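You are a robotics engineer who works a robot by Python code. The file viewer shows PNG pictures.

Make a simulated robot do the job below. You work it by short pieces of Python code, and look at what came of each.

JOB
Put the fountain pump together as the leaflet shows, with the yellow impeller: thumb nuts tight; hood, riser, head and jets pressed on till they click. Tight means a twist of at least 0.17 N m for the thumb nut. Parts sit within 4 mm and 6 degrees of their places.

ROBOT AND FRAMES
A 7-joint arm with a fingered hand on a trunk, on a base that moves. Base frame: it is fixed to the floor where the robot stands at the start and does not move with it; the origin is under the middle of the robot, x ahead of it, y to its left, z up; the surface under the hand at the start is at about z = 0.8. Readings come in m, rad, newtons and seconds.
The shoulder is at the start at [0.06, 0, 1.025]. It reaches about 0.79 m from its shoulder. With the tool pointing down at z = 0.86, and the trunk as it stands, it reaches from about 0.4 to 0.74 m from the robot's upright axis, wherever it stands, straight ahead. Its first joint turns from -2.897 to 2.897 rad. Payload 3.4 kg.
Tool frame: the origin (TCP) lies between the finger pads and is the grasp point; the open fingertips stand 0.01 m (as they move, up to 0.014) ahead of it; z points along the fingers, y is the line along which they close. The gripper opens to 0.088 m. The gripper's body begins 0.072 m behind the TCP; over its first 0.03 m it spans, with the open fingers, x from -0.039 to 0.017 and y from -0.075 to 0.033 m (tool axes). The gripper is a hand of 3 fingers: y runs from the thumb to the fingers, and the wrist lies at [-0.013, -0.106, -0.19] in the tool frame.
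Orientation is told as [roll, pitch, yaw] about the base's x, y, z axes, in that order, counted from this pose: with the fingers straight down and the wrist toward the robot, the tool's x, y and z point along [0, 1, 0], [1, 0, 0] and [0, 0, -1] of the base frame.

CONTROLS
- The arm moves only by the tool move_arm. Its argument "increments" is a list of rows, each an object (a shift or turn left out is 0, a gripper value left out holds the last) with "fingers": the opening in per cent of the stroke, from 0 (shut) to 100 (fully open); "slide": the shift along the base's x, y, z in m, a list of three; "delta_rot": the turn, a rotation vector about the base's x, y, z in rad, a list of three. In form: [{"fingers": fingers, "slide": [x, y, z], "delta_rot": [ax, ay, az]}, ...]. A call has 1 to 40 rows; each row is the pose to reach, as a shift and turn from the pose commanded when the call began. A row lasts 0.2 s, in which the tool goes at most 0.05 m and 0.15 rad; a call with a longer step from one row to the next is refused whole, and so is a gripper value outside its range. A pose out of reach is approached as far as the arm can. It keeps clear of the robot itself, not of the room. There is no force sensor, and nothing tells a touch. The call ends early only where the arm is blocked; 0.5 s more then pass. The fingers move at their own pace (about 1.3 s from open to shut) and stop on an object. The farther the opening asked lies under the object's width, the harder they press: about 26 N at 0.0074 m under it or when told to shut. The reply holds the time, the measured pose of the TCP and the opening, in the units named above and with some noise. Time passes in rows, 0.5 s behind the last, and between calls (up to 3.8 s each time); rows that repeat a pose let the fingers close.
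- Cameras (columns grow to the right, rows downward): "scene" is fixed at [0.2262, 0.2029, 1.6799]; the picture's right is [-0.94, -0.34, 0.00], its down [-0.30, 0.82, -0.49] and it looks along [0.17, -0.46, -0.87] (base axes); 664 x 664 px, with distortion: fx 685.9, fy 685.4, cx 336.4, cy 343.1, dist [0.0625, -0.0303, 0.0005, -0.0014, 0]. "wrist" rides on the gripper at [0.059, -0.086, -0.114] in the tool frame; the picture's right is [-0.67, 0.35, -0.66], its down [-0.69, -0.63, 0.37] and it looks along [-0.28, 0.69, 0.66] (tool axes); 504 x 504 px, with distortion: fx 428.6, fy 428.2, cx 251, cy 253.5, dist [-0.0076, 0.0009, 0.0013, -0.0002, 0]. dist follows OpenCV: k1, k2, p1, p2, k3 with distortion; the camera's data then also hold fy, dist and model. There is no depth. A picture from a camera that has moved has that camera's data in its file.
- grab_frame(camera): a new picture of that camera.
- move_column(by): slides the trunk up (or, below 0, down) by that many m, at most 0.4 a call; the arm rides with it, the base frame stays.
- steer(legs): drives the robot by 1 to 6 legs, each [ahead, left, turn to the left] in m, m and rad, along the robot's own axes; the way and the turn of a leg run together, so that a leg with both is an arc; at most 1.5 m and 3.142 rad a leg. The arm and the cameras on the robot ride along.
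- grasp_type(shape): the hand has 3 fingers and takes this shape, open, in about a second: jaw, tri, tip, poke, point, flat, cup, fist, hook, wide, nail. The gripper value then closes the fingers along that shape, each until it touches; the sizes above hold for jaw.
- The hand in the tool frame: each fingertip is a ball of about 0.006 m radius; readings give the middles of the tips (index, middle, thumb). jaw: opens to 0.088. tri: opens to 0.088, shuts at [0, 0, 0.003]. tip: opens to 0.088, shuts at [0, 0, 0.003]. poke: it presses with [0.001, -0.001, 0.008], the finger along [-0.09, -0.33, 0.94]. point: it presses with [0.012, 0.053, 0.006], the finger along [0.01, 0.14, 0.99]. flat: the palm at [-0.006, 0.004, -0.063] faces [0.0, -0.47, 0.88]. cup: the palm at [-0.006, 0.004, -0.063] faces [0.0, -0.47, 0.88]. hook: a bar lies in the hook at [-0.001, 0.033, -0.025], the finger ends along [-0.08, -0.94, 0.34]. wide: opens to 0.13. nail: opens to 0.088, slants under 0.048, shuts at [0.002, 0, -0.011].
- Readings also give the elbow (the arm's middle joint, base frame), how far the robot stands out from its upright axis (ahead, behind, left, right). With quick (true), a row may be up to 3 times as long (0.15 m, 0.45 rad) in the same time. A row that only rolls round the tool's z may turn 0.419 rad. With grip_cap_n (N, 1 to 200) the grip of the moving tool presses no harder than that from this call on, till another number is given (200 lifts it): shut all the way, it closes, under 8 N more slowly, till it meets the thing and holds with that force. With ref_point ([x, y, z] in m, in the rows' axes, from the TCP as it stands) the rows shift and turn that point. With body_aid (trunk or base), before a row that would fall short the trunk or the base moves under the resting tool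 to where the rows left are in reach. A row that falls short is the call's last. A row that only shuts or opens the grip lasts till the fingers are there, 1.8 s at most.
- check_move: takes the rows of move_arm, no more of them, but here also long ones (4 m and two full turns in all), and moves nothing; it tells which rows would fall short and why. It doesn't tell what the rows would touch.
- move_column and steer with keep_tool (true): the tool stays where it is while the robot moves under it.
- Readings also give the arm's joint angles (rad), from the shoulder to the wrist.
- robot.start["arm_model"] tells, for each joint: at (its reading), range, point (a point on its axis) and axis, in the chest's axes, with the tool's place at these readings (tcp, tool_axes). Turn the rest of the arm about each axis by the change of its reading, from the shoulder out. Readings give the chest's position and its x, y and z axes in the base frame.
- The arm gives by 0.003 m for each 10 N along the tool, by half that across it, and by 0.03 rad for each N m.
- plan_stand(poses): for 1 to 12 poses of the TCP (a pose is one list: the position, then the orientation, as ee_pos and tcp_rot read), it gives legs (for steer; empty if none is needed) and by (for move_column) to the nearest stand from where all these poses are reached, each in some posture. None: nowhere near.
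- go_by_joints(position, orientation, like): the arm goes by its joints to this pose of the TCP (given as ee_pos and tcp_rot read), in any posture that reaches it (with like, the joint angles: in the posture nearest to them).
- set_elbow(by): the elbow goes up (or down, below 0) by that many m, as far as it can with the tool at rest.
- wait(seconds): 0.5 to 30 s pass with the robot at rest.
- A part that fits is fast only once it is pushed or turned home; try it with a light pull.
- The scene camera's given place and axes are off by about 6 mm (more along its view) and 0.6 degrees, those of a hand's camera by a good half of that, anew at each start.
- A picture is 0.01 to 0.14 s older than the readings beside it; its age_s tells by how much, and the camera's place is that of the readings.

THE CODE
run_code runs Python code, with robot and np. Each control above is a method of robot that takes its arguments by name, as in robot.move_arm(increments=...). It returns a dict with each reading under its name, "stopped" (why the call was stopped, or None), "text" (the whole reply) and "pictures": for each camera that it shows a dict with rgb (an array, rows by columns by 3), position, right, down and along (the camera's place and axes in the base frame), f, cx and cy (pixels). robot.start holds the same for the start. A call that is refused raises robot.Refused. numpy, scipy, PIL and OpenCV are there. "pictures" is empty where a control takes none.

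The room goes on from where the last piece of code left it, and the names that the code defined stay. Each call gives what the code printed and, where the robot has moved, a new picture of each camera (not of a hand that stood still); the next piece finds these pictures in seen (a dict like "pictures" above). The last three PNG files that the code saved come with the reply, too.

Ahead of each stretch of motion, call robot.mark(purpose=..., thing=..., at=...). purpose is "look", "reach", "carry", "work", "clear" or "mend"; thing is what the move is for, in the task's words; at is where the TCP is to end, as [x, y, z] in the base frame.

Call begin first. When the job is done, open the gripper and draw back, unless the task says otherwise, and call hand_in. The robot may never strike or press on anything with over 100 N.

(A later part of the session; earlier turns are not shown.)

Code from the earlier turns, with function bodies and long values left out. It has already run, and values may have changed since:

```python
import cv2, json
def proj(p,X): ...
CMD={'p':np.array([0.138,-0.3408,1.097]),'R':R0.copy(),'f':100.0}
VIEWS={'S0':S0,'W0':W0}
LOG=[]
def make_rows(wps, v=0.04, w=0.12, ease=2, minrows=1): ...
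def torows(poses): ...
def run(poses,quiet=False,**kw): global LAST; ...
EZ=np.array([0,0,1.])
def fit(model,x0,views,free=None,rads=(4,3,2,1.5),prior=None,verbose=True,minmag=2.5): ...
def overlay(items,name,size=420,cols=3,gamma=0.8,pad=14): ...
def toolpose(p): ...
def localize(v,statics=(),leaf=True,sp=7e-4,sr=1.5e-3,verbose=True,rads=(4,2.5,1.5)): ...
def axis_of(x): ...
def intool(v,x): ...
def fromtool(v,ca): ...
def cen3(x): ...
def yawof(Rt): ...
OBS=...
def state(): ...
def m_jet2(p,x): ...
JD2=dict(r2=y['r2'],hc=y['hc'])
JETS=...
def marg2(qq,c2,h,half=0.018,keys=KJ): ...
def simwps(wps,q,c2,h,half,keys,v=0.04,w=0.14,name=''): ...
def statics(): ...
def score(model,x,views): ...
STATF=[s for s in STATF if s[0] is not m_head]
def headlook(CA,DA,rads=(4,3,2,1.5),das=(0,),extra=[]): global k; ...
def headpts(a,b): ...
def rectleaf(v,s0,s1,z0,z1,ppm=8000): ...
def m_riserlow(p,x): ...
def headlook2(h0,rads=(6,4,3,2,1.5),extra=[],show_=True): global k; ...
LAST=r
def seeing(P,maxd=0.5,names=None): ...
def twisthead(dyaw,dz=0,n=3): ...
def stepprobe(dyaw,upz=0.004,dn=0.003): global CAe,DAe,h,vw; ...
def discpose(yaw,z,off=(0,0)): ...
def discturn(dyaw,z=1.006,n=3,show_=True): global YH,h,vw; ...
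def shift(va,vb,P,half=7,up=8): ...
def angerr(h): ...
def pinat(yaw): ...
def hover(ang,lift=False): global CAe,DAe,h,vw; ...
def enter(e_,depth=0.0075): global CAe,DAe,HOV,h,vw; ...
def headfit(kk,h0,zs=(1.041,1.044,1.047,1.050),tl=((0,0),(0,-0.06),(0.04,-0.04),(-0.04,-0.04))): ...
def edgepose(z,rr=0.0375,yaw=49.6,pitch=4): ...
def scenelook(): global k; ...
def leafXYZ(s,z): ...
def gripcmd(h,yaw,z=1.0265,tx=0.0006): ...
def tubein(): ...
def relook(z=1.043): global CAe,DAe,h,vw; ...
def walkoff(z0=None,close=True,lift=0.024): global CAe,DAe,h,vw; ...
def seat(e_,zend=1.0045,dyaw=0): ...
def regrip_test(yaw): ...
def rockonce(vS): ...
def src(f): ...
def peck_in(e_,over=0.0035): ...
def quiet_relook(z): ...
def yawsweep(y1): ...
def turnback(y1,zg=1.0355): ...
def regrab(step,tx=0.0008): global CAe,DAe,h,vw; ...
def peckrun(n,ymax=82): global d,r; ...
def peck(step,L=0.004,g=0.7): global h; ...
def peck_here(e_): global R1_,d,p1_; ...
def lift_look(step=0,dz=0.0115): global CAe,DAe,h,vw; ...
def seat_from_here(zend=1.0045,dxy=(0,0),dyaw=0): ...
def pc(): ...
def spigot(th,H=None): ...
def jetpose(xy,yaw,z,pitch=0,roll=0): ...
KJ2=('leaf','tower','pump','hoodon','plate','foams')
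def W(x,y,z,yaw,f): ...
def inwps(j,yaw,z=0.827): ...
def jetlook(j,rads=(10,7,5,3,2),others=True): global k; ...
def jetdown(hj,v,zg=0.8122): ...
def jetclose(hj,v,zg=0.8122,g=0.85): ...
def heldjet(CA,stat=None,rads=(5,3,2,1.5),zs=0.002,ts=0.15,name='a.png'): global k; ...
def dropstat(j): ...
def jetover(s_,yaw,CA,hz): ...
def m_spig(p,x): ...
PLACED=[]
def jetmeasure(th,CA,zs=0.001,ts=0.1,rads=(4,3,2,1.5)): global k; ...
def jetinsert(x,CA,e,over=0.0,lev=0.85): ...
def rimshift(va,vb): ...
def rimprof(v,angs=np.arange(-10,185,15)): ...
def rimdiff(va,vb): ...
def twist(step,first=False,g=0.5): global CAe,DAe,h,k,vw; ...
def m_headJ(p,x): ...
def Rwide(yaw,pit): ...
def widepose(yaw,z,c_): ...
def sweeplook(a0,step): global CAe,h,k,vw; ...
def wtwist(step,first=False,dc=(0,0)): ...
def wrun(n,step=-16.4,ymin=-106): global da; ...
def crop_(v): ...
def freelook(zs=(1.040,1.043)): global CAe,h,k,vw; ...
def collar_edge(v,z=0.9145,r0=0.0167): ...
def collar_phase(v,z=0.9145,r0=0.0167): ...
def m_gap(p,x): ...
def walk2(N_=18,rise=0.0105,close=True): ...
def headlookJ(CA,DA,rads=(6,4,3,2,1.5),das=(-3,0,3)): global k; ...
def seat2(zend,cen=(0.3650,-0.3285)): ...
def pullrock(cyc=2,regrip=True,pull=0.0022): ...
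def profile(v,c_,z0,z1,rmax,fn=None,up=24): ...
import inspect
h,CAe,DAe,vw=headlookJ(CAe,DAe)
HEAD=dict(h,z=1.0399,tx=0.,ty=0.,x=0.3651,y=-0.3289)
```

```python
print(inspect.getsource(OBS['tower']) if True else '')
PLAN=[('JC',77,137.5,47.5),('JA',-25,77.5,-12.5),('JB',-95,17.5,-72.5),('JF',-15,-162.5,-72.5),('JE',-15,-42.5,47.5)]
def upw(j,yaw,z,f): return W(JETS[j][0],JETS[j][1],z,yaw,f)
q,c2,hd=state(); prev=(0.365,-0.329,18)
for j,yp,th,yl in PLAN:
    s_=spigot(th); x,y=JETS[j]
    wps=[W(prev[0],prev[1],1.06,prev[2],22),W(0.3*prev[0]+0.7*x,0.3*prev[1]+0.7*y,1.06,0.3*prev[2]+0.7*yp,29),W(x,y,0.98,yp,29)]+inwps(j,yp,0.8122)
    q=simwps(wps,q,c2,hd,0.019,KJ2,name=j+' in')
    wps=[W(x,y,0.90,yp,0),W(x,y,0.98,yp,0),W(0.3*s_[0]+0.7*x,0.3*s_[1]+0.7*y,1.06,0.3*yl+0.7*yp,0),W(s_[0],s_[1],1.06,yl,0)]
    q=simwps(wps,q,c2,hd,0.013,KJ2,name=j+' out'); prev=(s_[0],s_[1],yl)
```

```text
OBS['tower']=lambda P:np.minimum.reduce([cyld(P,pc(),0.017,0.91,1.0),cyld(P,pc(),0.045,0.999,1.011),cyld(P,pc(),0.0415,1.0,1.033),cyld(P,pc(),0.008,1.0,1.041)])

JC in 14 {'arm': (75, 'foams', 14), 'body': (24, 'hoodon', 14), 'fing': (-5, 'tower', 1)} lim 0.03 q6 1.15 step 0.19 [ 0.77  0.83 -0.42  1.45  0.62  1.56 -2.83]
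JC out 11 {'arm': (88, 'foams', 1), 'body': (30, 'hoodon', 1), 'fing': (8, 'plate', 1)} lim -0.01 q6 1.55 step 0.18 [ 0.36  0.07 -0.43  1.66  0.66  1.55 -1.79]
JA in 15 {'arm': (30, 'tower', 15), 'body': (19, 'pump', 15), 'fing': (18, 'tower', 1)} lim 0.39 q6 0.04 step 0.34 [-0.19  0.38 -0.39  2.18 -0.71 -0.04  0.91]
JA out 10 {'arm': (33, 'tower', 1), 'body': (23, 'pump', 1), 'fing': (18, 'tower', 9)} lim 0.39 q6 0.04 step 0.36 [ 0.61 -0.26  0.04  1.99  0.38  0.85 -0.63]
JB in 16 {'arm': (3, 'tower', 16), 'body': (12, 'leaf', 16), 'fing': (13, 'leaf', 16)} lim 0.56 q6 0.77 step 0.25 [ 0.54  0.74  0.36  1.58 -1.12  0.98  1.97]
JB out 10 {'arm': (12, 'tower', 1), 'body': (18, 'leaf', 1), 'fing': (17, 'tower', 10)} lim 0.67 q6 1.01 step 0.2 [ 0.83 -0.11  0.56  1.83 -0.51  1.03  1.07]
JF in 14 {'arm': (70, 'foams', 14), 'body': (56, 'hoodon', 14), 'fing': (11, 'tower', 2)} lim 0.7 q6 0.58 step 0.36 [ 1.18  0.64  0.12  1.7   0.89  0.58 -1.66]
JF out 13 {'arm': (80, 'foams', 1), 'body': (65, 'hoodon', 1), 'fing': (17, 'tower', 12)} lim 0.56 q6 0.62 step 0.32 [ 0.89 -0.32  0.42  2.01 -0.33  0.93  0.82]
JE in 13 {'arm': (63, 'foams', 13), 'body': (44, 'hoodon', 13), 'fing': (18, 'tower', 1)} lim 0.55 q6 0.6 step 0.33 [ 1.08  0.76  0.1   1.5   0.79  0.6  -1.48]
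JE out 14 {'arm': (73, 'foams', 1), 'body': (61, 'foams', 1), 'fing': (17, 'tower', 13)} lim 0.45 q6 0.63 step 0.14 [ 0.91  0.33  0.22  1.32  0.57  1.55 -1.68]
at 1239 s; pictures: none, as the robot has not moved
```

```python
def inpath(prev,j,yp,z=0.827):
    x,y=JETS[j]
    return [W(prev[0],prev[1],1.06,prev[2],22),W(0.3*prev[0]+0.7*x,0.3*prev[1]+0.7*y,1.06,0.3*prev[2]+0.7*yp,29),W(x,y,0.98,yp,29)]+inwps(j,yp,z)
q0_,c2,hd=state(); print(q0_)
for yp in (20,30,40,50,60,70):
    simwps(inpath((0.365,-0.329,18),'JC',yp,0.8122),q0_,c2,hd,0.019,KJ2,name='JC %d'%yp)
s_=spigot(137.5); q1_=simwps([W(0.365,-0.329,1.06,18,22),W(s_[0],s_[1],1.06,47.5,22)],q0_,c2,hd,0.019,KJ2)
for yp in (-50,-40,-30,-20,-10,0):
    simwps(inpath((s_[0],s_[1],47.5),'JA',yp,0.8122),q1_,c2,hd,0.019,KJ2,name='JA %d'%yp)
s_=spigot(77.5); q1_=simwps([W(0.365,-0.329,1.06,18,22),W(s_[0],s_[1],1.06,-12.5,22)],q0_,c2,hd,0.019,KJ2)
for yp in (-115,-110,-105,-100,-95,-90):
    simwps(inpath((s_[0],s_[1],-12.5),'JB',yp,0.8122),q1_,c2,hd,0.019,KJ2,name='JB %d'%yp)
```

```text
[ 0.367 -0.016 -0.391  1.883  0.674  1.105 -1.447]
JC 20 12 {'arm': (96, 'foams', 12), 'body': (17, 'hoodon', 12), 'fing': (-9, 'plate', 12)} lim 0.52 q6 1.15 step 0.12 [ 0.77  0.6  -0.51  1.88  1.06  1.15 -2.36]
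JC 30 12 {'arm': (89, 'foams', 12), 'body': (17, 'hoodon', 12), 'fing': (-8, 'plate', 12)} lim 0.43 q6 1.15 step 0.13 [ 0.78  0.65 -0.51  1.79  0.99  1.24 -2.44]
JC 40 12 {'arm': (81, 'foams', 12), 'body': (18, 'hoodon', 12), 'fing': (-8, 'plate', 12)} lim 0.33 q6 1.15 step 0.17 [ 0.78  0.7  -0.49  1.71  0.91  1.33 -2.51]
JC 50 13 {'arm': (77, 'foams', 13), 'body': (19, 'hoodon', 13), 'fing': (-7, 'plate', 13)} lim 0.23 q6 1.15 step 0.19 [ 0.78  0.74 -0.48  1.63  0.84  1.4  -2.59]
JC 60 13 {'arm': (75, 'foams', 13), 'body': (20, 'hoodon', 13), 'fing': (-6, 'tower', 1)} lim 0.15 q6 1.15 step 0.19 [ 0.78  0.78 -0.46  1.55  0.76  1.47 -2.68]
JC 70 14 {'arm': (75, 'foams', 14), 'body': (22, 'hoodon', 14), 'fing': (-6, 'tower', 1)} lim 0.08 q6 1.15 step 0.18 [ 0.77  0.81 -0.44  1.49  0.68  1.52 -2.76]
 6 {'arm': (109, 'tower', 1), 'body': (42, 'tower', 1), 'fing': (-6, 'tower', 1)} lim 0.46 q6 1.15 step 0.12 [ 0.39  0.06 -0.4   1.66  0.66  1.55 -1.79]
JA -50 18 {'arm': (62, 'pump', 18), 'body': (23, 'pump', 18), 'fing': (12, 'plate', 18)} lim 0.44 q6 0.49 step 0.34 [ 0.25  0.4   0.22  2.12 -1.4   0.49  1.93]
JA -40 17 {'arm': (53, 'tower', 15), 'body': (22, 'pump', 17), 'fing': (16, 'plate', 17)} lim 0.41 q6 0.3 step 0.35 [ 0.15  0.37  0.06  2.16 -1.49  0.3   1.87]
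JA -30 15 {'arm': (42, 'tower', 13), 'body': (21, 'pump', 15), 'fing': (18, 'tower', 1)} lim 0.39 q6 0.06 step 0.48 [-0.47  0.44 -0.67  2.18 -1.35 -0.06  1.72]
JA -20 14 {'arm': (19, 'tower', 14), 'body': (16, 'pump', 14), 'fing': (18, 'tower', 1)} lim 0.39 q6 0.02 step 0.3 [ 0.13  0.35 -0.08  2.18 -0.18 -0.04  0.22]
JA -10 13 {'arm': (12, 'tower', 12), 'body': (9, 'pump', 13), 'fing': (18, 'tower', 1)} lim 0.41 q6 0.02 step 0.29 [ 0.69  0.4   0.46  2.16  0.89 -0.02 -1.16]
JA 0 12 {'arm': (-7, 'tower', 12), 'body': (2, 'pump', 12), 'fing': (18, 'tower', 1)} lim 0.44 q6 0.2 step 0.33 [ 0.46  0.39  0.16  2.13  1.4   0.2  -1.78]
 6 {'arm': (109, 'tower', 1), 'body': (42, 'tower', 1), 'fing': (-5, 'tower', 1)} lim 0.57 q6 0.83 step 0.24 [ 0.36 -0.27 -0.17  1.99  0.29  0.83 -0.56]
JB -115 18 {'arm': (19, 'tower', 18), 'body': (-17, 'leaf', 18), 'fing': (17, 'tower', 2)} lim 0.51 q6 0.76 step 0.24 [ 0.39  0.84  0.21  1.36 -0.88  1.19  2.09]
JB -110 18 {'arm': (18, 'tower', 18), 'body': (-12, 'leaf', 18), 'fing': (17, 'tower', 2)} lim 0.56 q6 0.76 step 0.23 [ 0.39  0.81  0.19  1.42 -0.9   1.12  2.05]
JB -105 17 {'arm': (16, 'tower', 17), 'body': (-4, 'leaf', 17), 'fing': (16, 'leaf', 17)} lim 0.56 q6 0.76 step 0.23 [ 0.38  0.77  0.18  1.48 -0.92  1.05  2.  ]
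JB -100 17 {'arm': (13, 'tower', 17), 'body': (4, 'leaf', 17), 'fing': (14, 'leaf', 17)} lim 0.56 q6 0.76 step 0.23 [ 0.37  0.74  0.15  1.53 -0.94  0.97  1.96]
JB -95 16 {'arm': (10, 'tower', 16), 'body': (12, 'leaf', 16), 'fing': (13, 'leaf', 16)} lim 0.56 q6 0.76 step 0.23 [ 0.37  0.71  0.13  1.58 -0.96  0.9   1.91]
JB -90 15 {'arm': (6, 'tower', 15), 'body': (14, 'pump', 15), 'fing': (11, 'leaf', 15)} lim 0.56 q6 0.76 step 0.24 [ 0.36  0.68  0.1   1.63 -0.98  0.82  1.86]
at 1239 s; pictures: none, as the robot has not moved
```

```python
s_=spigot(137.5); q1_=simwps([W(0.365,-0.329,1.06,18,22),W(s_[0],s_[1],1.06,47.5,22)],q0_,c2,hd,0.019,KJ2)
for yp in (50,60,70,77,85):
    simwps(inpath((s_[0],s_[1],47.5),'JB',yp,0.8122),q1_,c2,hd,0.019,KJ2,name='JB %d'%yp)
for yp in (-110,-100,-90,-80):
    simwps(inpath((0.365,-0.329,18),'JC',yp,0.8122),q0_,c2,hd,0.019,KJ2,name='JC %d'%yp)
for j in ('JE','JF'):
  for yp in (-72,-45,0,20,35,47):
    simwps(inpath((0.365,-0.329,18),j,yp,0.8122),q0_,c2,hd,0.019,KJ2,name=j+' %d'%yp)
```

```text
6 {'arm': (109, 'tower', 1), 'body': (42, 'tower', 1), 'fing': (-6, 'tower', 1)} lim 0.46 q6 1.15 step 0.12 [ 0.39  0.06 -0.4   1.66  0.66  1.55 -1.79]
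JB 50 11 {'arm': (3, 'tower', 11), 'body': (21, 'leaf', 11), 'fing': (3, 'leaf', 11)} lim 0.3 q6 1.3 step 0.23 [ 0.49  0.98 -0.3   1.14  0.94  1.3  -2.05]
JB 60 11 {'arm': (-1, 'tower', 11), 'body': (22, 'leaf', 11), 'fing': (6, 'leaf', 11)} lim 0.18 q6 1.44 step 0.3 [ 0.5   1.06 -0.31  0.98  0.9   1.44 -2.12]
JB 70 11 {'arm': (-9, 'tower', 11), 'body': (23, 'leaf', 11), 'fing': (9, 'leaf', 11)} lim 0.0 q6 1.58 step 0.42 [ 0.51  1.16 -0.32  0.8   0.86  1.58 -2.19]
JB 77 11 {'arm': (-19, 'tower', 10), 'body': (-15, 'tower', 6), 'fing': (-22, 'tower', 6)} lim -0.78 q6 1.6 step 1.06 [ 0.66  1.65 -0.41 -0.15  1.    1.91 -1.94]
JB 85 12 {'arm': (-42, 'tower', 12), 'body': (-35, 'tower', 7), 'fing': (-21, 'tower', 7)} lim -55.11 q6 1.59 step 57.35 [57.08  1.47 30.77 37.95 13.72 27.02 -8.51]
JC -110 23 {'arm': (21, 'tower', 23), 'body': (-4, 'tower', 21), 'fing': (-5, 'tower', 1)} lim 0.32 q6 0.67 step 0.21 [ 0.92  0.32  0.23  2.25 -1.26  0.67  2.16]
JC -100 21 {'arm': (37, 'tower', 21), 'body': (-5, 'tower', 19), 'fing': (-5, 'tower', 1)} lim 0.26 q6 0.55 step 0.25 [ 0.95  0.28  0.22  2.3  -1.4   0.55  2.11]
JC -90 20 {'arm': (53, 'pump', 20), 'body': (5, 'tower', 18), 'fing': (-5, 'tower', 1)} lim 0.22 q6 0.42 step 0.33 [ 0.97  0.25  0.19  2.35 -1.57  0.42  2.1 ]
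JC -80 19 {'arm': (63, 'pump', 19), 'body': (16, 'pump', 19), 'fing': (-5, 'tower', 1)} lim 0.19 q6 0.27 step 0.5 [ 0.98  0.22  0.13  2.38 -1.81  0.28  2.15]
JE -72 18 {'arm': (31, 'tower', 18), 'body': (32, 'hoodon', 18), 'fing': (-5, 'tower', 1)} lim 0.74 q6 0.19 step 0.19 [ 0.43  0.68 -0.45  1.72  0.13  0.19  0.32]
JE -45 15 {'arm': (66, 'hoodon', 15), 'body': (27, 'hoodon', 15), 'fing': (-5, 'tower', 1)} lim 0.74 q6 0.28 step 0.14 [ 0.76  0.65 -0.19  1.69  0.99  0.28 -1.09]
JE 0 13 {'arm': (49, 'foams', 13), 'body': (43, 'tower', 1), 'fing': (-5, 'tower', 1)} lim 0.62 q6 0.99 step 0.16 [ 0.77  0.88 -0.39  1.34  1.14  0.99 -1.79]
JE 20 13 {'arm': (34, 'foams', 13), 'body': (32, 'foams', 13), 'fing': (-5, 'tower', 1)} lim 0.38 q6 1.15 step 0.23 [ 0.82  1.04 -0.41  1.06  1.06  1.27 -1.94]
JE 35 13 {'arm': (27, 'foams', 13), 'body': (25, 'foams', 13), 'fing': (-5, 'tower', 1)} lim -0.32 q6 1.15 step 0.44 [ 1.09  1.72 -0.41 -0.28  1.06  1.74 -1.61]
JE 47 13 {'arm': (-15, 'plate', 10), 'body': (-14, 'plate', 10), 'fing': (-5, 'tower', 1)} lim -21.0 q6 1.15 step 20.95 [ -1.87 -14.11  -7.97  13.05  11.75  20.49 -14.28]
JF -72 18 {'arm': (48, 'tower', 17), 'body': (25, 'hoodon', 18), 'fing': (-5, 'tower', 1)} lim 0.63 q6 0.09 step 0.22 [ 0.51  0.54 -0.4   1.93 -0.05  0.09  0.4 ]
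JF -45 15 {'arm': (63, 'hoodon', 15), 'body': (37, 'hoodon', 15), 'fing': (-5, 'tower', 1)} lim 0.67 q6 0.26 step 0.21 [ 0.88  0.53 -0.13  1.9   1.22  0.26 -1.43]
JF 0 13 {'arm': (55, 'foams', 13), 'body': (42, 'tower', 1), 'fing': (-5, 'tower', 1)} lim 0.64 q6 0.99 step 0.12 [ 0.79  0.76 -0.42  1.56  1.17  0.99 -1.95]
JF 20 13 {'arm': (40, 'foams', 13), 'body': (38, 'foams', 13), 'fing': (-6, 'tower', 1)} lim 0.41 q6 1.15 step 0.16 [ 0.83  0.9  -0.43  1.33  1.07  1.25 -2.1 ]
JF 35 13 {'arm': (32, 'foams', 13), 'body': (31, 'foams', 13), 'fing': (-5, 'tower', 1)} lim 0.24 q6 1.15 step 0.21 [ 0.85  1.   -0.44  1.13  0.99  1.43 -2.21]
JF 47 13 {'arm': (29, 'foams', 13), 'body': (28, 'foams', 13), 'fing': (-5, 'tower', 1)} lim 0.09 q6 1.15 step 0.28 [ 0.86  1.1  -0.44  0.95  0.94  1.58 -2.29]
at 1239 s; pictures: none, as the robot has not moved
```

```python
p0_,Rc=CMD['p'].copy(),CMD['R']; y0=np.degrees(yawof(Rc))
rel=[(np.r_[p0_[:2],1.013],Rc,0),(np.r_[p0_[:2],1.020],Rc,25),(np.r_[p0_[:2],1.030],Rc,25)]
x,y=JETS['JC']; yp=75
wps=[W(p0_[0],p0_[1],1.052,y0,26),W(0.335,-0.357,1.066,y0+14,29),W(0.268,-0.418,1.05,58,29),W(x,y,0.97,yp,29)]+inwps('JC',yp)
sv=dict(CMD); CMD['p'],CMD['R'],CMD['f']=rel[-1]; rows=make_rows(wps,0.04,0.13,1); CMD.update(sv)
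c=robot.check_move(increments=torows(rel+rows)); print(c['text'])
simwps([rel[-1]]+wps,*state(),0.019,KJ2)
if 'short' not in c['text'] or 'no row' in c['text'].lower():
    robot.mark(purpose='clear',thing='head',at=[0.365,-0.328,1.03]); r=run(rel,quiet=True)
    robot.mark(purpose='reach',thing='jet',at=[x,y,0.812]); r=run(rows)
    hj,vj=jetlook('JC')
```

```text
every row is in reach
fingertips at the last pose, as now bent (base frame): [[0.236, -0.433, 0.824], [0.252, -0.435, 0.825], [0.236, -0.452, 0.825]]
 13 {'arm': (85, 'foams', 13), 'body': (27, 'hoodon', 13), 'fing': (-6, 'tower', 1)} lim 0.07 q6 1.16 step 0.18 [ 0.76  0.8  -0.44  1.46  0.63  1.58 -2.8 ]
t 1243.0 ee [0.2395, -0.4453, 0.8259] rot [ 0.4 -0.3 74.7] w 0.0258 cmd [ 0.2416 -0.4451  0.827 ] stopped None q [0.805, 0.784, -0.386, 1.464, 0.59, 1.562, -2.779]
W430 leaf 0 edges 60 med 0.93 corr [ 0.2 -0.1 -0.6  0.1  1.   0.3] sd [0.41 0.48 0.62] tool [ 0.2393 -0.4463  0.826 ] tool-cmd mm [-2.3 -1.2 -1. ] deg [ 0.31  0.32 -0.21]
{'x': (0.2403, 0.0), 'y': (-0.4435, 0.0)} n 66 med 0.31
jet in tool [-0.3  3.   4. ]
at 1243 s; pictures: scene, wrist, a.png
```

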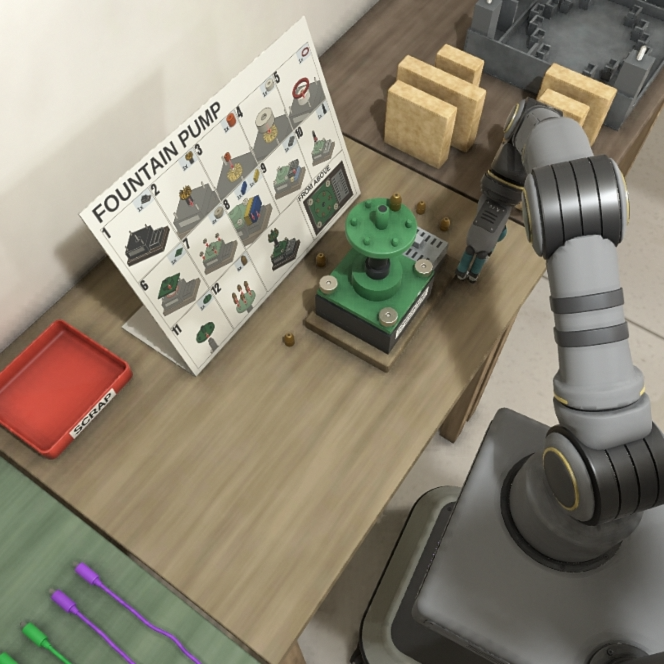

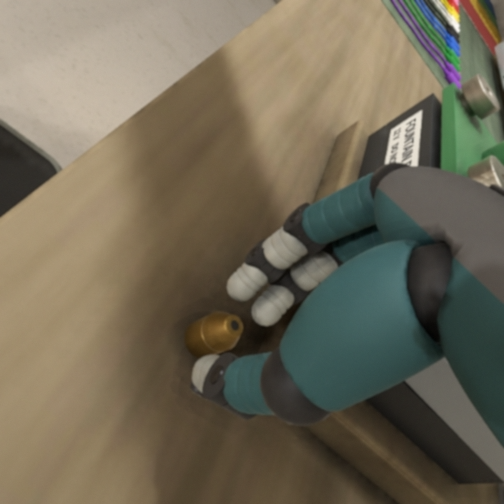

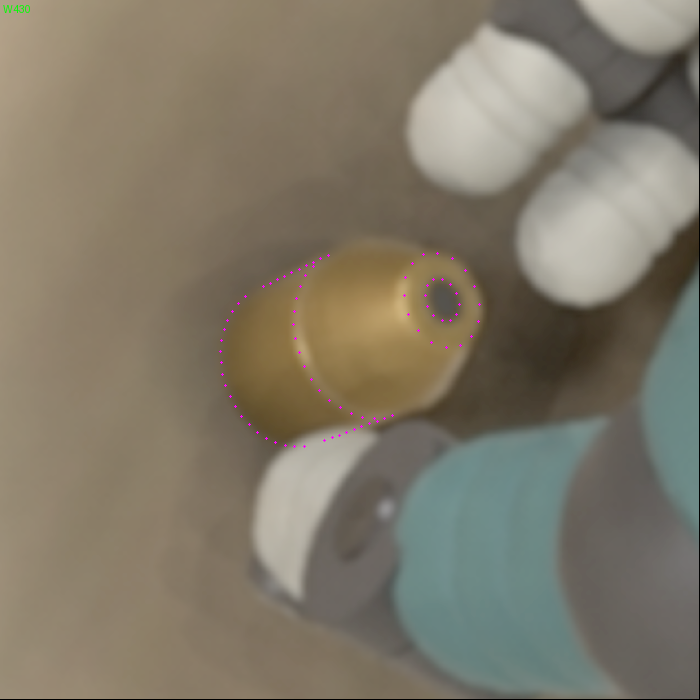

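```python
hS=fit(m_headJ,HEAD,['S430'],free=['x','y','tx','ty','a'],rads=(3,2,1.5),minmag=1.5,verbose=False); print(np.round(cen3(hS),4),np.round(np.degrees([hS['tx'],hS['ty']]),1),angerr(hS),rimdiff('S381','S430'))
overlay([('S430',m_headJ,hS)],'b.png',size=700,gamma=0.7,pad=30)
r=jetdown(hj,vj); hj,vj=jetlook('JC',rads=(5,3,2)); print(r['fingertips'])
```

```text
[ 0.3655 -0.3283  1.0399] [-0.2  0.6] 0.5616087252535351 [-0.1  0.   0.2 -0.1 -0.1  0.  -0.1 -0.1 -0.2  1.5 -0.1 -0.2 -0.1]
W431 leaf 0 edges 58 med 0.77 corr [ 0.1 -0.5 -0.7 -0.5 -0.1  0.4] sd [0.4  0.52 0.61] tool [ 0.2417 -0.4441  0.8138] tool-cmd mm [-2.7 -1.2  0.6] deg [ 0.21  0.3  -0.27]
{'x': (0.2405, 0.0), 'y': (-0.4435, 0.0)} n 70 med 0.34
jet in tool [ 1.4  0.2 -8.2]
[[0.0048, 0.0184, 0.0025], [-0.0093, 0.018, 0.0032], [0.0001, -0.0195, 0.0027]]
at 1244 s; pictures: scene, wrist, b.png, a.png
```

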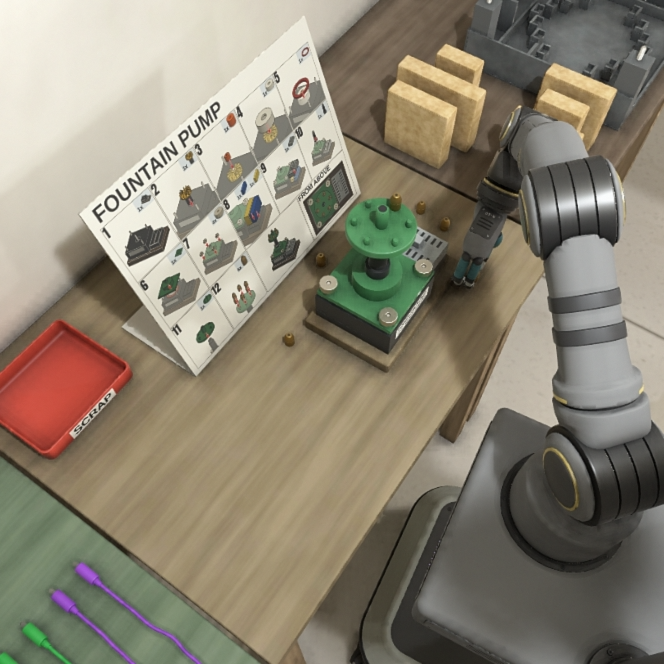

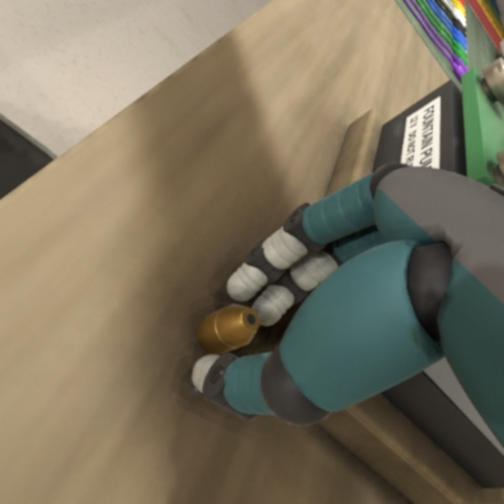

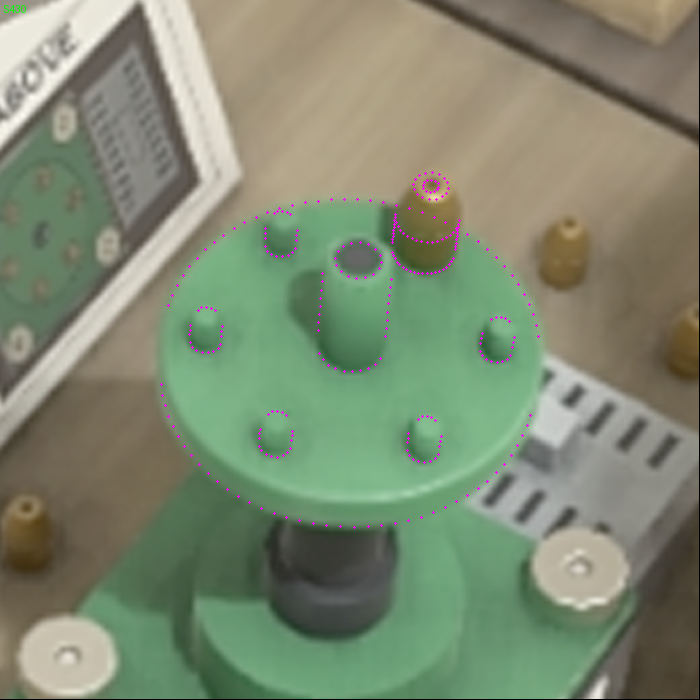

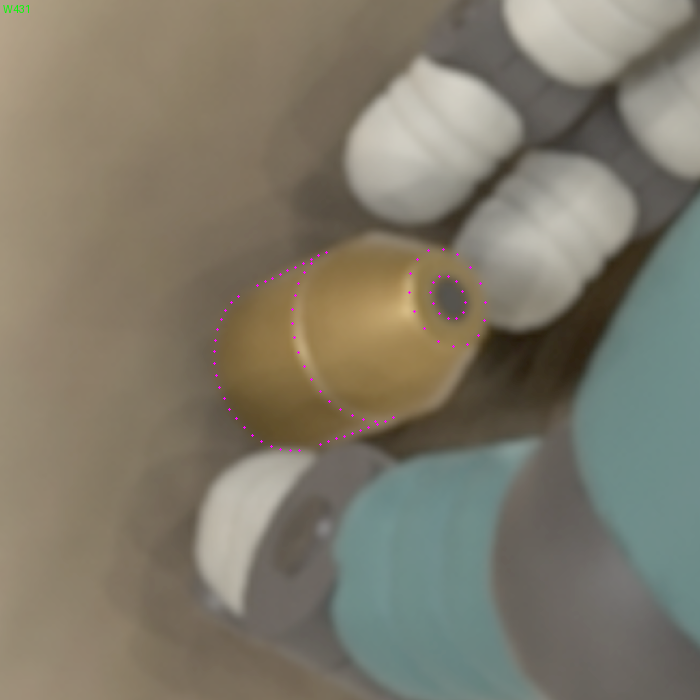

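```python
r=jetclose(hj,vj); dropstat('JC')
CA0=(np.array([0.0017,0.0005,-0.0098]),np.array([0,0,-1.]))
xj,CAj,vj=heldjet(CA0,zs=0.001)
```

```text
[[0.0048, 0.0092, 0.0037], [-0.009, 0.0046, 0.0024], [0.0008, -0.0116, 0.0018]]
{'x': (0.2387, 0.0005), 'y': (-0.4454, 0.0005), 'z': (0.8232, 0.0007), 'tx': (-0.0146, 0.0086), 'ty': (-0.0098, 0.0074)} n 56 med 0.25
held: top in tool [  2.8  -2.2 -12.6] axis [ 0.017 -0.01  -1.   ] bottom [ 2.4 -2.   9.4]
at 1246 s; pictures: scene, wrist, a.png
```

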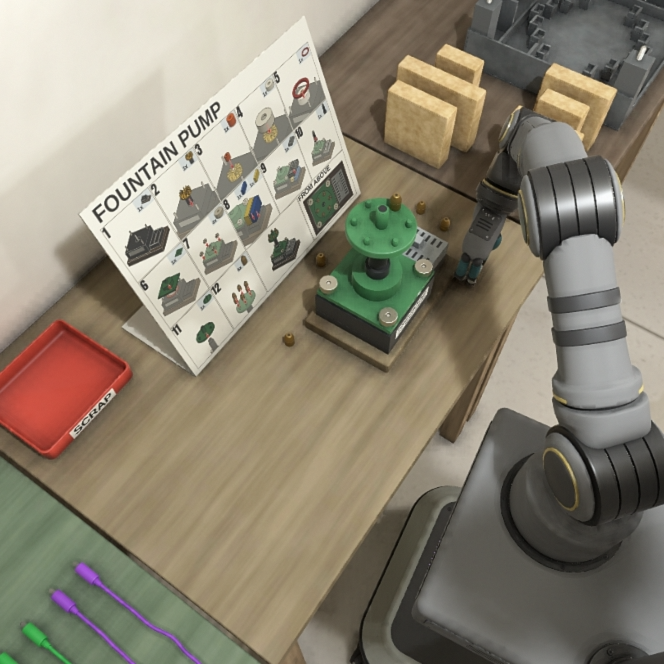

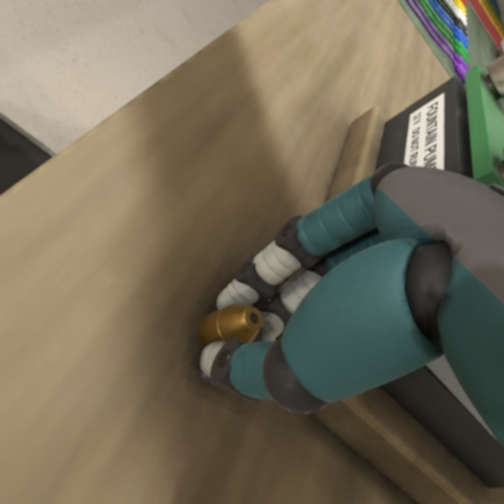

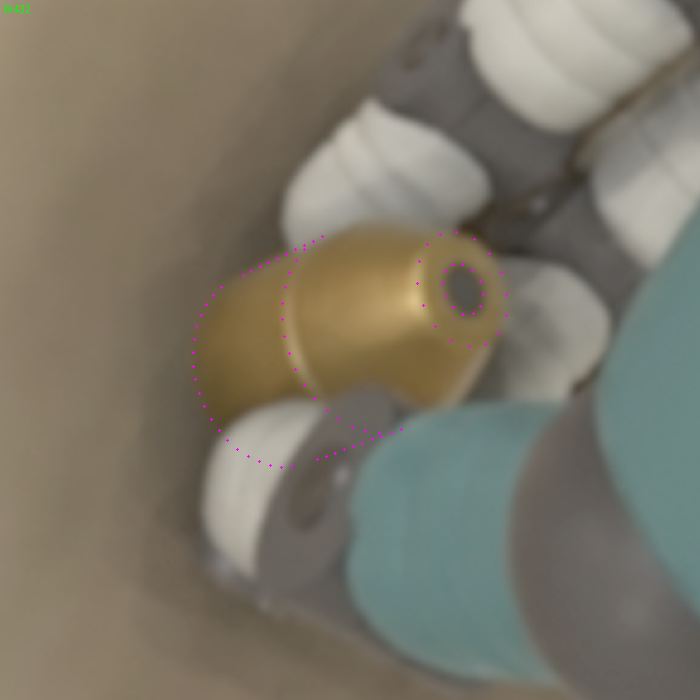

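```python
print(LAST['ee_pos'],CMD['p'],[np.round(VIEWS[v_]['rd']['ee_pos'],4) for v_ in ('W430','W431','W432')])
localize(vj,statics(),sp=7e-4,sr=1.5e-3)
for z_ in (0.822,0.823,0.821):
    x_=fit(m_jet2,dict(xj,z=z_),[vj],free=['x','y','tx','ty'],rads=(3,2,1.5),minmag=1.0,verbose=False); print(z_,np.round(1000*intool(vj,x_)[0],1),np.round(intool(vj,x_)[1],3),round(score(m_jet2,x_,[vj]),1))
print(JD2)
# earlier jet pick for comparison
for (rd,cm,_) in LOG:
    if abs(rd['ee_pos'][0]-0.26)<0.01 and abs(rd['ee_pos'][1]+0.1985)<0.01 and rd['ee_pos'][2]<0.82: print(round(rd['t']),rd['ee_pos'],np.round(cm['p'],4),cm['f'],rd['fingertips'])
```

```text
[0.242, -0.4424, 0.811] [ 0.2448 -0.4428  0.8116] [array([ 0.2395, -0.4453,  0.8259]), array([ 0.2424, -0.4428,  0.8127]), array([ 0.242 , -0.4424,  0.811 ])]
W432 leaf 0 edges 58 med 0.86 corr [ 0.3 -0.2 -0.8  0.1  0.4  0.4] sd [0.4  0.54 0.6 ] tool [ 0.2416 -0.4442  0.8113] tool-cmd mm [-3.2 -1.4 -0.3] deg [ 0.23  0.25 -0.29]
0.822 [  1.8  -0.6 -10.7] [ 0.002  0.006 -1.   ] 35.0
0.823 [  2.4  -1.5 -11.7] [ 0.01  -0.003 -1.   ] 36.2
0.821 [ 3.  -1.3 -9.7] [ 0.087 -0.07  -0.994] 18.9
{'r2': np.float64(0.004013301011836908), 'hc': np.float64(0.01078051924153345)}
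1151 [0.2651, -0.1988, 0.8102] [ 0.2667 -0.1998  0.8108] 29 [[0.0058, 0.0181, 0.0034], [-0.0098, 0.0185, 0.0022], [-0.0002, -0.0191, 0.0023]]
1153 [0.2624, -0.1984, 0.8111] [ 0.2646 -0.199   0.8124] 0 [[0.0043, 0.01, 0.0036], [-0.0091, 0.0049, 0.0016], [-0.0008, -0.0108, 0.0023]]
at 1246 s; pictures: none, as the robot has not moved
```

```python
def heldfix(v):
    localize(v,statics(),sp=7e-4,sr=1.5e-3,verbose=False)
    x_=fit(m_jet2,dict(xj,z=0.822,tx=0.,ty=0.),[v],free=['x','y','tx','ty'],rads=(4,3,2,1.5),minmag=1.0,verbose=False); CA=intool(v,x_); print('held',np.round(1000*CA[0],1),np.round(CA[1],3),round(score(m_jet2,x_,[v]),1)); return CA
CAj=heldfix(vj); th=137.5; yl=47.5
ph,Rh=jetover(spigot(th),yl,CAj,0.0125); p0_=CMD['p'].copy()
wps=[(p0_+EZ*0.05,CMD['R'],0),W(0.243,-0.435,0.96,72,0),W(0.275,-0.375,1.04,60,0),(ph+np.array([-0.012,-0.006,0.022]),Rh,0),(ph,Rh,0)]
simwps(wps[:-1],*state(),0.013,KJ2)
rows=make_rows(wps,0.04,0.13,2); print(len(rows)); print(np.round([r_[0] for r_ in rows],3))
```

```text
held [  1.8  -0.6 -10.7] [ 0.002  0.006 -1.   ] 34.9
 10 {'arm': (87, 'foams', 1), 'body': (27, 'hoodon', 1), 'fing': (5, 'plate', 1)} lim 0.16 q6 1.56 step 0.18 [ 0.46  0.06 -0.36  1.68  0.66  1.56 -1.83]
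12
[[ 0.245 -0.443  0.824]
 [ 0.245 -0.443  0.849]
 [ 0.245 -0.442  0.886]
 [ 0.244 -0.44   0.922]
 [ 0.243 -0.435  0.959]
 [ 0.248 -0.422  0.993]
 [ 0.26  -0.4    1.021]
 [ 0.276 -0.374  1.041]
 [ 0.298 -0.346  1.05 ]
 [ 0.324 -0.32   1.056]
 [ 0.339 -0.31   1.046]
 [ 0.343 -0.308  1.035]]
at 1246 s; pictures: none, as the robot has not moved
```

```python
robot.mark(purpose='carry',thing='jet',at=list(np.round(spigot(th)+EZ*0.011,4)))
r=run(rows); xj,CAj,hh,ej,vj=jetmeasure(th,CAj)
```

```text
t 1248.9 ee [0.3399, -0.3054, 1.0338] rot [ 0.4 -0.1 47.5] w 0.0065 cmd [ 0.3433 -0.3079  1.0345] stopped None q [0.457, 0.072, -0.33, 1.74, 0.661, 1.484, -1.838]
W433 leaf 18 edges 108 med 0.47 corr [ 0.1  1.2 -0.1 -0.   1.  -0.6] sd [0.24 0.2  0.13] tool [ 0.3412 -0.3073  1.0327] tool-cmd mm [-2.1  0.5 -1.9] deg [-0.05  0.48  0.01]
head d mm [-0.2 -0.4  1.7] tilt [ 1.1 -0.2] ang 1.4 | jet top in tool [  3.9  -0.9 -13.5] tilt [0.6 3.1] | bottom - spigot foot mm [-1.45  0.43 12.07] tips [[5.9, 10.0, 3.3], [-9.2, 3.3, 0.6], [0.3, -11.0, 2.7]]
at 1249 s; pictures: scene, wrist, a.png
```

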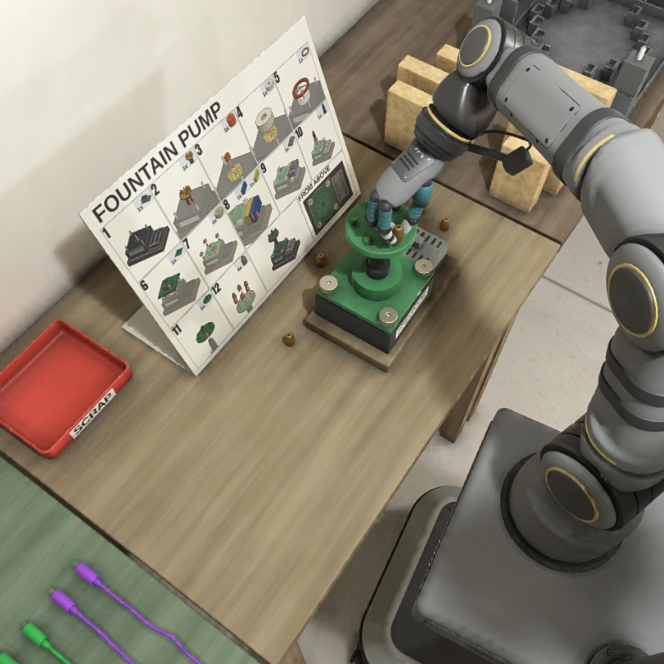

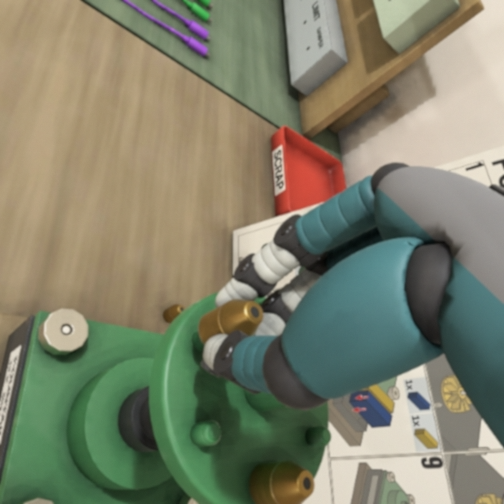

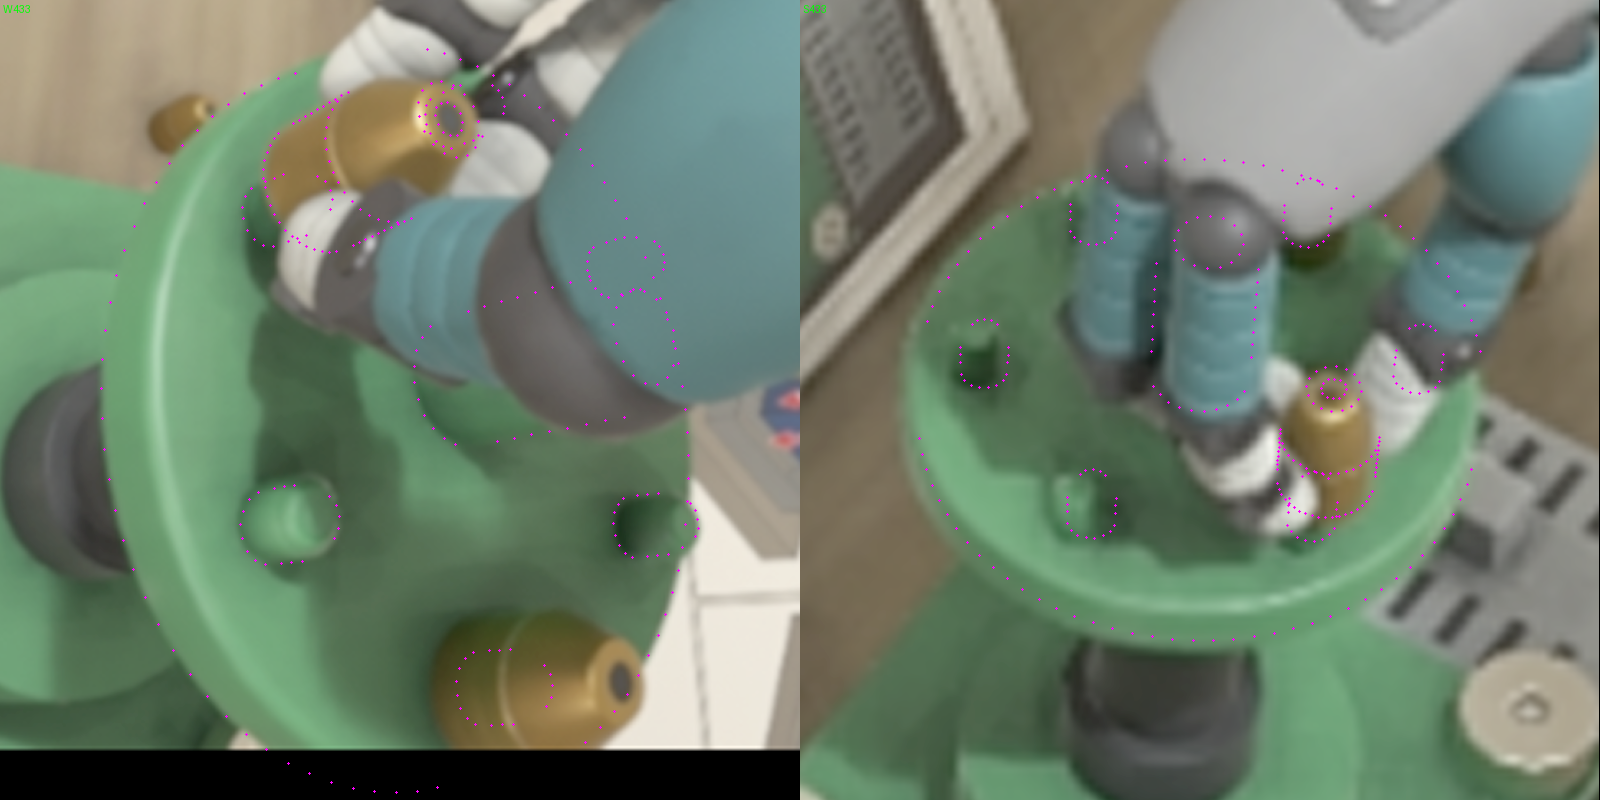

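```python
def refine(v,th,xj,hh,ztool=-0.0110):
    S='S'+v[1:]; p=VIEWS[v]; M0=p['mask'].copy(); t_,Rt=toolpose(p); f_=np.array(p['rd']['fingertips'])
    ring=lambda c,r_:[c+r_*np.array([np.cos(t),np.sin(t),0]) for t in np.linspace(0,6.28,12)]
    def fill(P_): cv2.fillConvexPoly(p['mask'],cv2.convexHull(np.clip(proj(p,np.array(P_)),-2000,2000).astype(np.int32)),1)
    out=[]
    fill(ring(cen3(xj),0.006)+ring(cen3(xj)-0.011*axis_of(xj),0.009)+ring(cen3(xj)-0.0225*axis_of(xj),0.009))
    for i in (0,1): fill(ring(t_+Rt@f_[i],0.008)+ring(t_+Rt@(f_[i]+np.array([0,0.022,-0.035])),0.011))
    pr={'tx':(HEAD['tx'],0.01),'ty':(HEAD['ty'],0.01),'a':(HEAD['a'],0.01)}
    h2=fit(m_headJ,dict(hh,z=HEAD['z']),[v],free=['x','y','tx','ty','a'],rads=(4,3,2,1.5),prior=pr,minmag=1.5,verbose=False); p['mask']=M0
    CA=intool(v,xj); cam=Rt.T@(np.array(p['position'])-t_); c=cam+(CA[0]-cam)*(ztool-cam[2])/(CA[0][2]-cam[2])
    x2=dict(xj,**fromtool(v,(c,CA[1]))); x2=fit(m_jet2,x2,[v],free=['x','y','tx','ty'],rads=(3,2,1.5),minmag=1.0,verbose=False)
    for nm,x_,h_ in (('free',xj,hh),('fixed',x2,h2)):
        s_=spigot(th,h_); e=cen3(x_)-0.022*axis_of(x_)-s_; out.append(e)
        print(nm,'e',np.round(1000*e,2),'jet tilt',np.round(np.degrees([x_['tx'],x_['ty']]),1),'in tool',np.round(1000*intool(v,x_)[0],1),'head',np.round(1000*(cen3(h_)-cen3(HEAD)),1),np.round(np.degrees([h_['tx'],h_['ty']]),1),round(angerr(h_),1),'scores',round(score(m_jet2,x_,[v])),round(score(m_jet2,x_,[S])))
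    x3=fit(m_jet2,x2,[S],free=['x','y'],rads=(2,1.5,1),minmag=1.0,verbose=False); e3=cen3(x3)-0.022*axis_of(x3)-spigot(th,hS); print('scene e',np.round(1000*e3,2))
    both=lambda p_,z_:m_headJ(p_,h2)+m_jet2(p_,x2); both2=lambda p_,z_:m_headJ(p_,hS)+m_jet2(p_,x3); overlay([(v,both,0),(S,both2,0)],'a.png',size=800,gamma=0.7,pad=15)
    return x2,intool(v,x2),h2,out[1],out[0],e3
x2,CA2,h2,e2,e1,e3=refine(vj,th,xj,hh)
```

```text
free e [-1.45  0.43 12.07] jet tilt [0.6 3.1] in tool [  3.9  -0.9 -13.5] head [-0.2 -0.4  1.7] [ 1.1 -0.2] 1.4 scores 34 25
fixed e [-0.62  1.28 11.88] jet tilt [1.9 3. ] in tool [  2.6   1.3 -11. ] head [ 0.4 -0.2  0. ] [0.1 0.3] 1.4 scores 32 21
scene e [-2.3  -0.72 12.16]
at 1249 s; pictures: a.png
```

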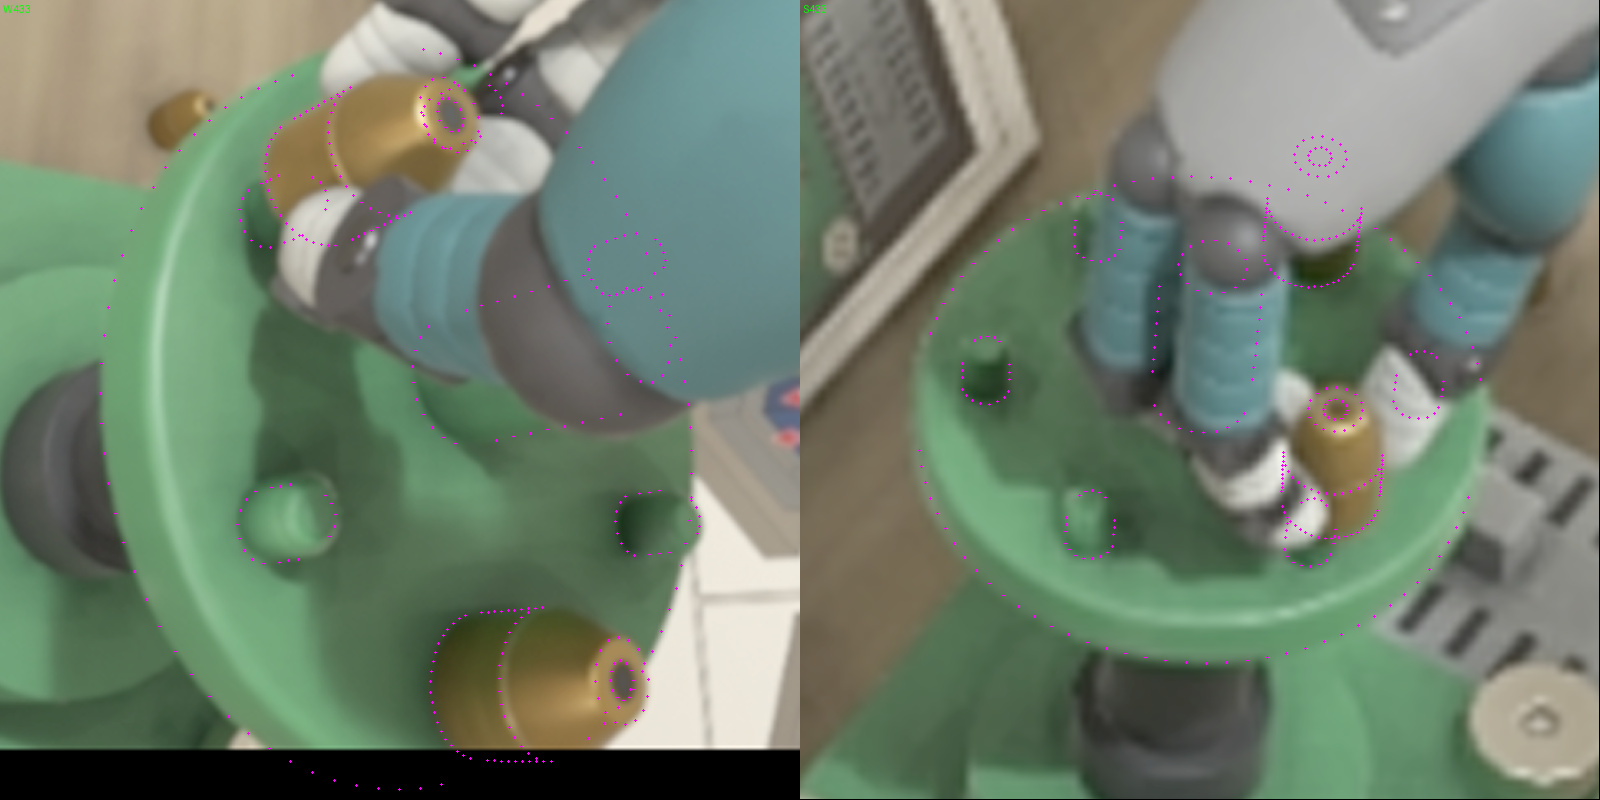

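```python
r=jetinsert(xj,CAj,np.array([-0.0014,0.0005,0.012])); xj,CAj,hh,ej,vj=jetmeasure(th,CAj); print(r['ee_pos'],CMD['p'])
```

```text
F -0.1
W434 leaf 0 edges 97 med 0.43 corr [0.4 0.2 0.5 0.1 0.4 0.1] sd [0.23 0.25 0.26] tool [ 0.3435 -0.307   1.0225] tool-cmd mm [-1.2  1.8 -0. ] deg [ 0.03  0.41 -0.09]
head d mm [-0.3 -0.4  1.4] tilt [ 0.2 -0.5] ang 0.6 | jet top in tool [  4.1  -0.9 -13.4] tilt [2.2 2.7] | bottom - spigot foot mm [-0.68  0.01  2.41] tips [[6.1, 9.1, 4.1], [-9.2, 3.3, 0.6], [0.3, -11.0, 2.7]]
[0.3423, -0.3057, 1.0225] [ 0.3446 -0.3088  1.0225]
at 1250 s; pictures: scene, wrist, a.png
```

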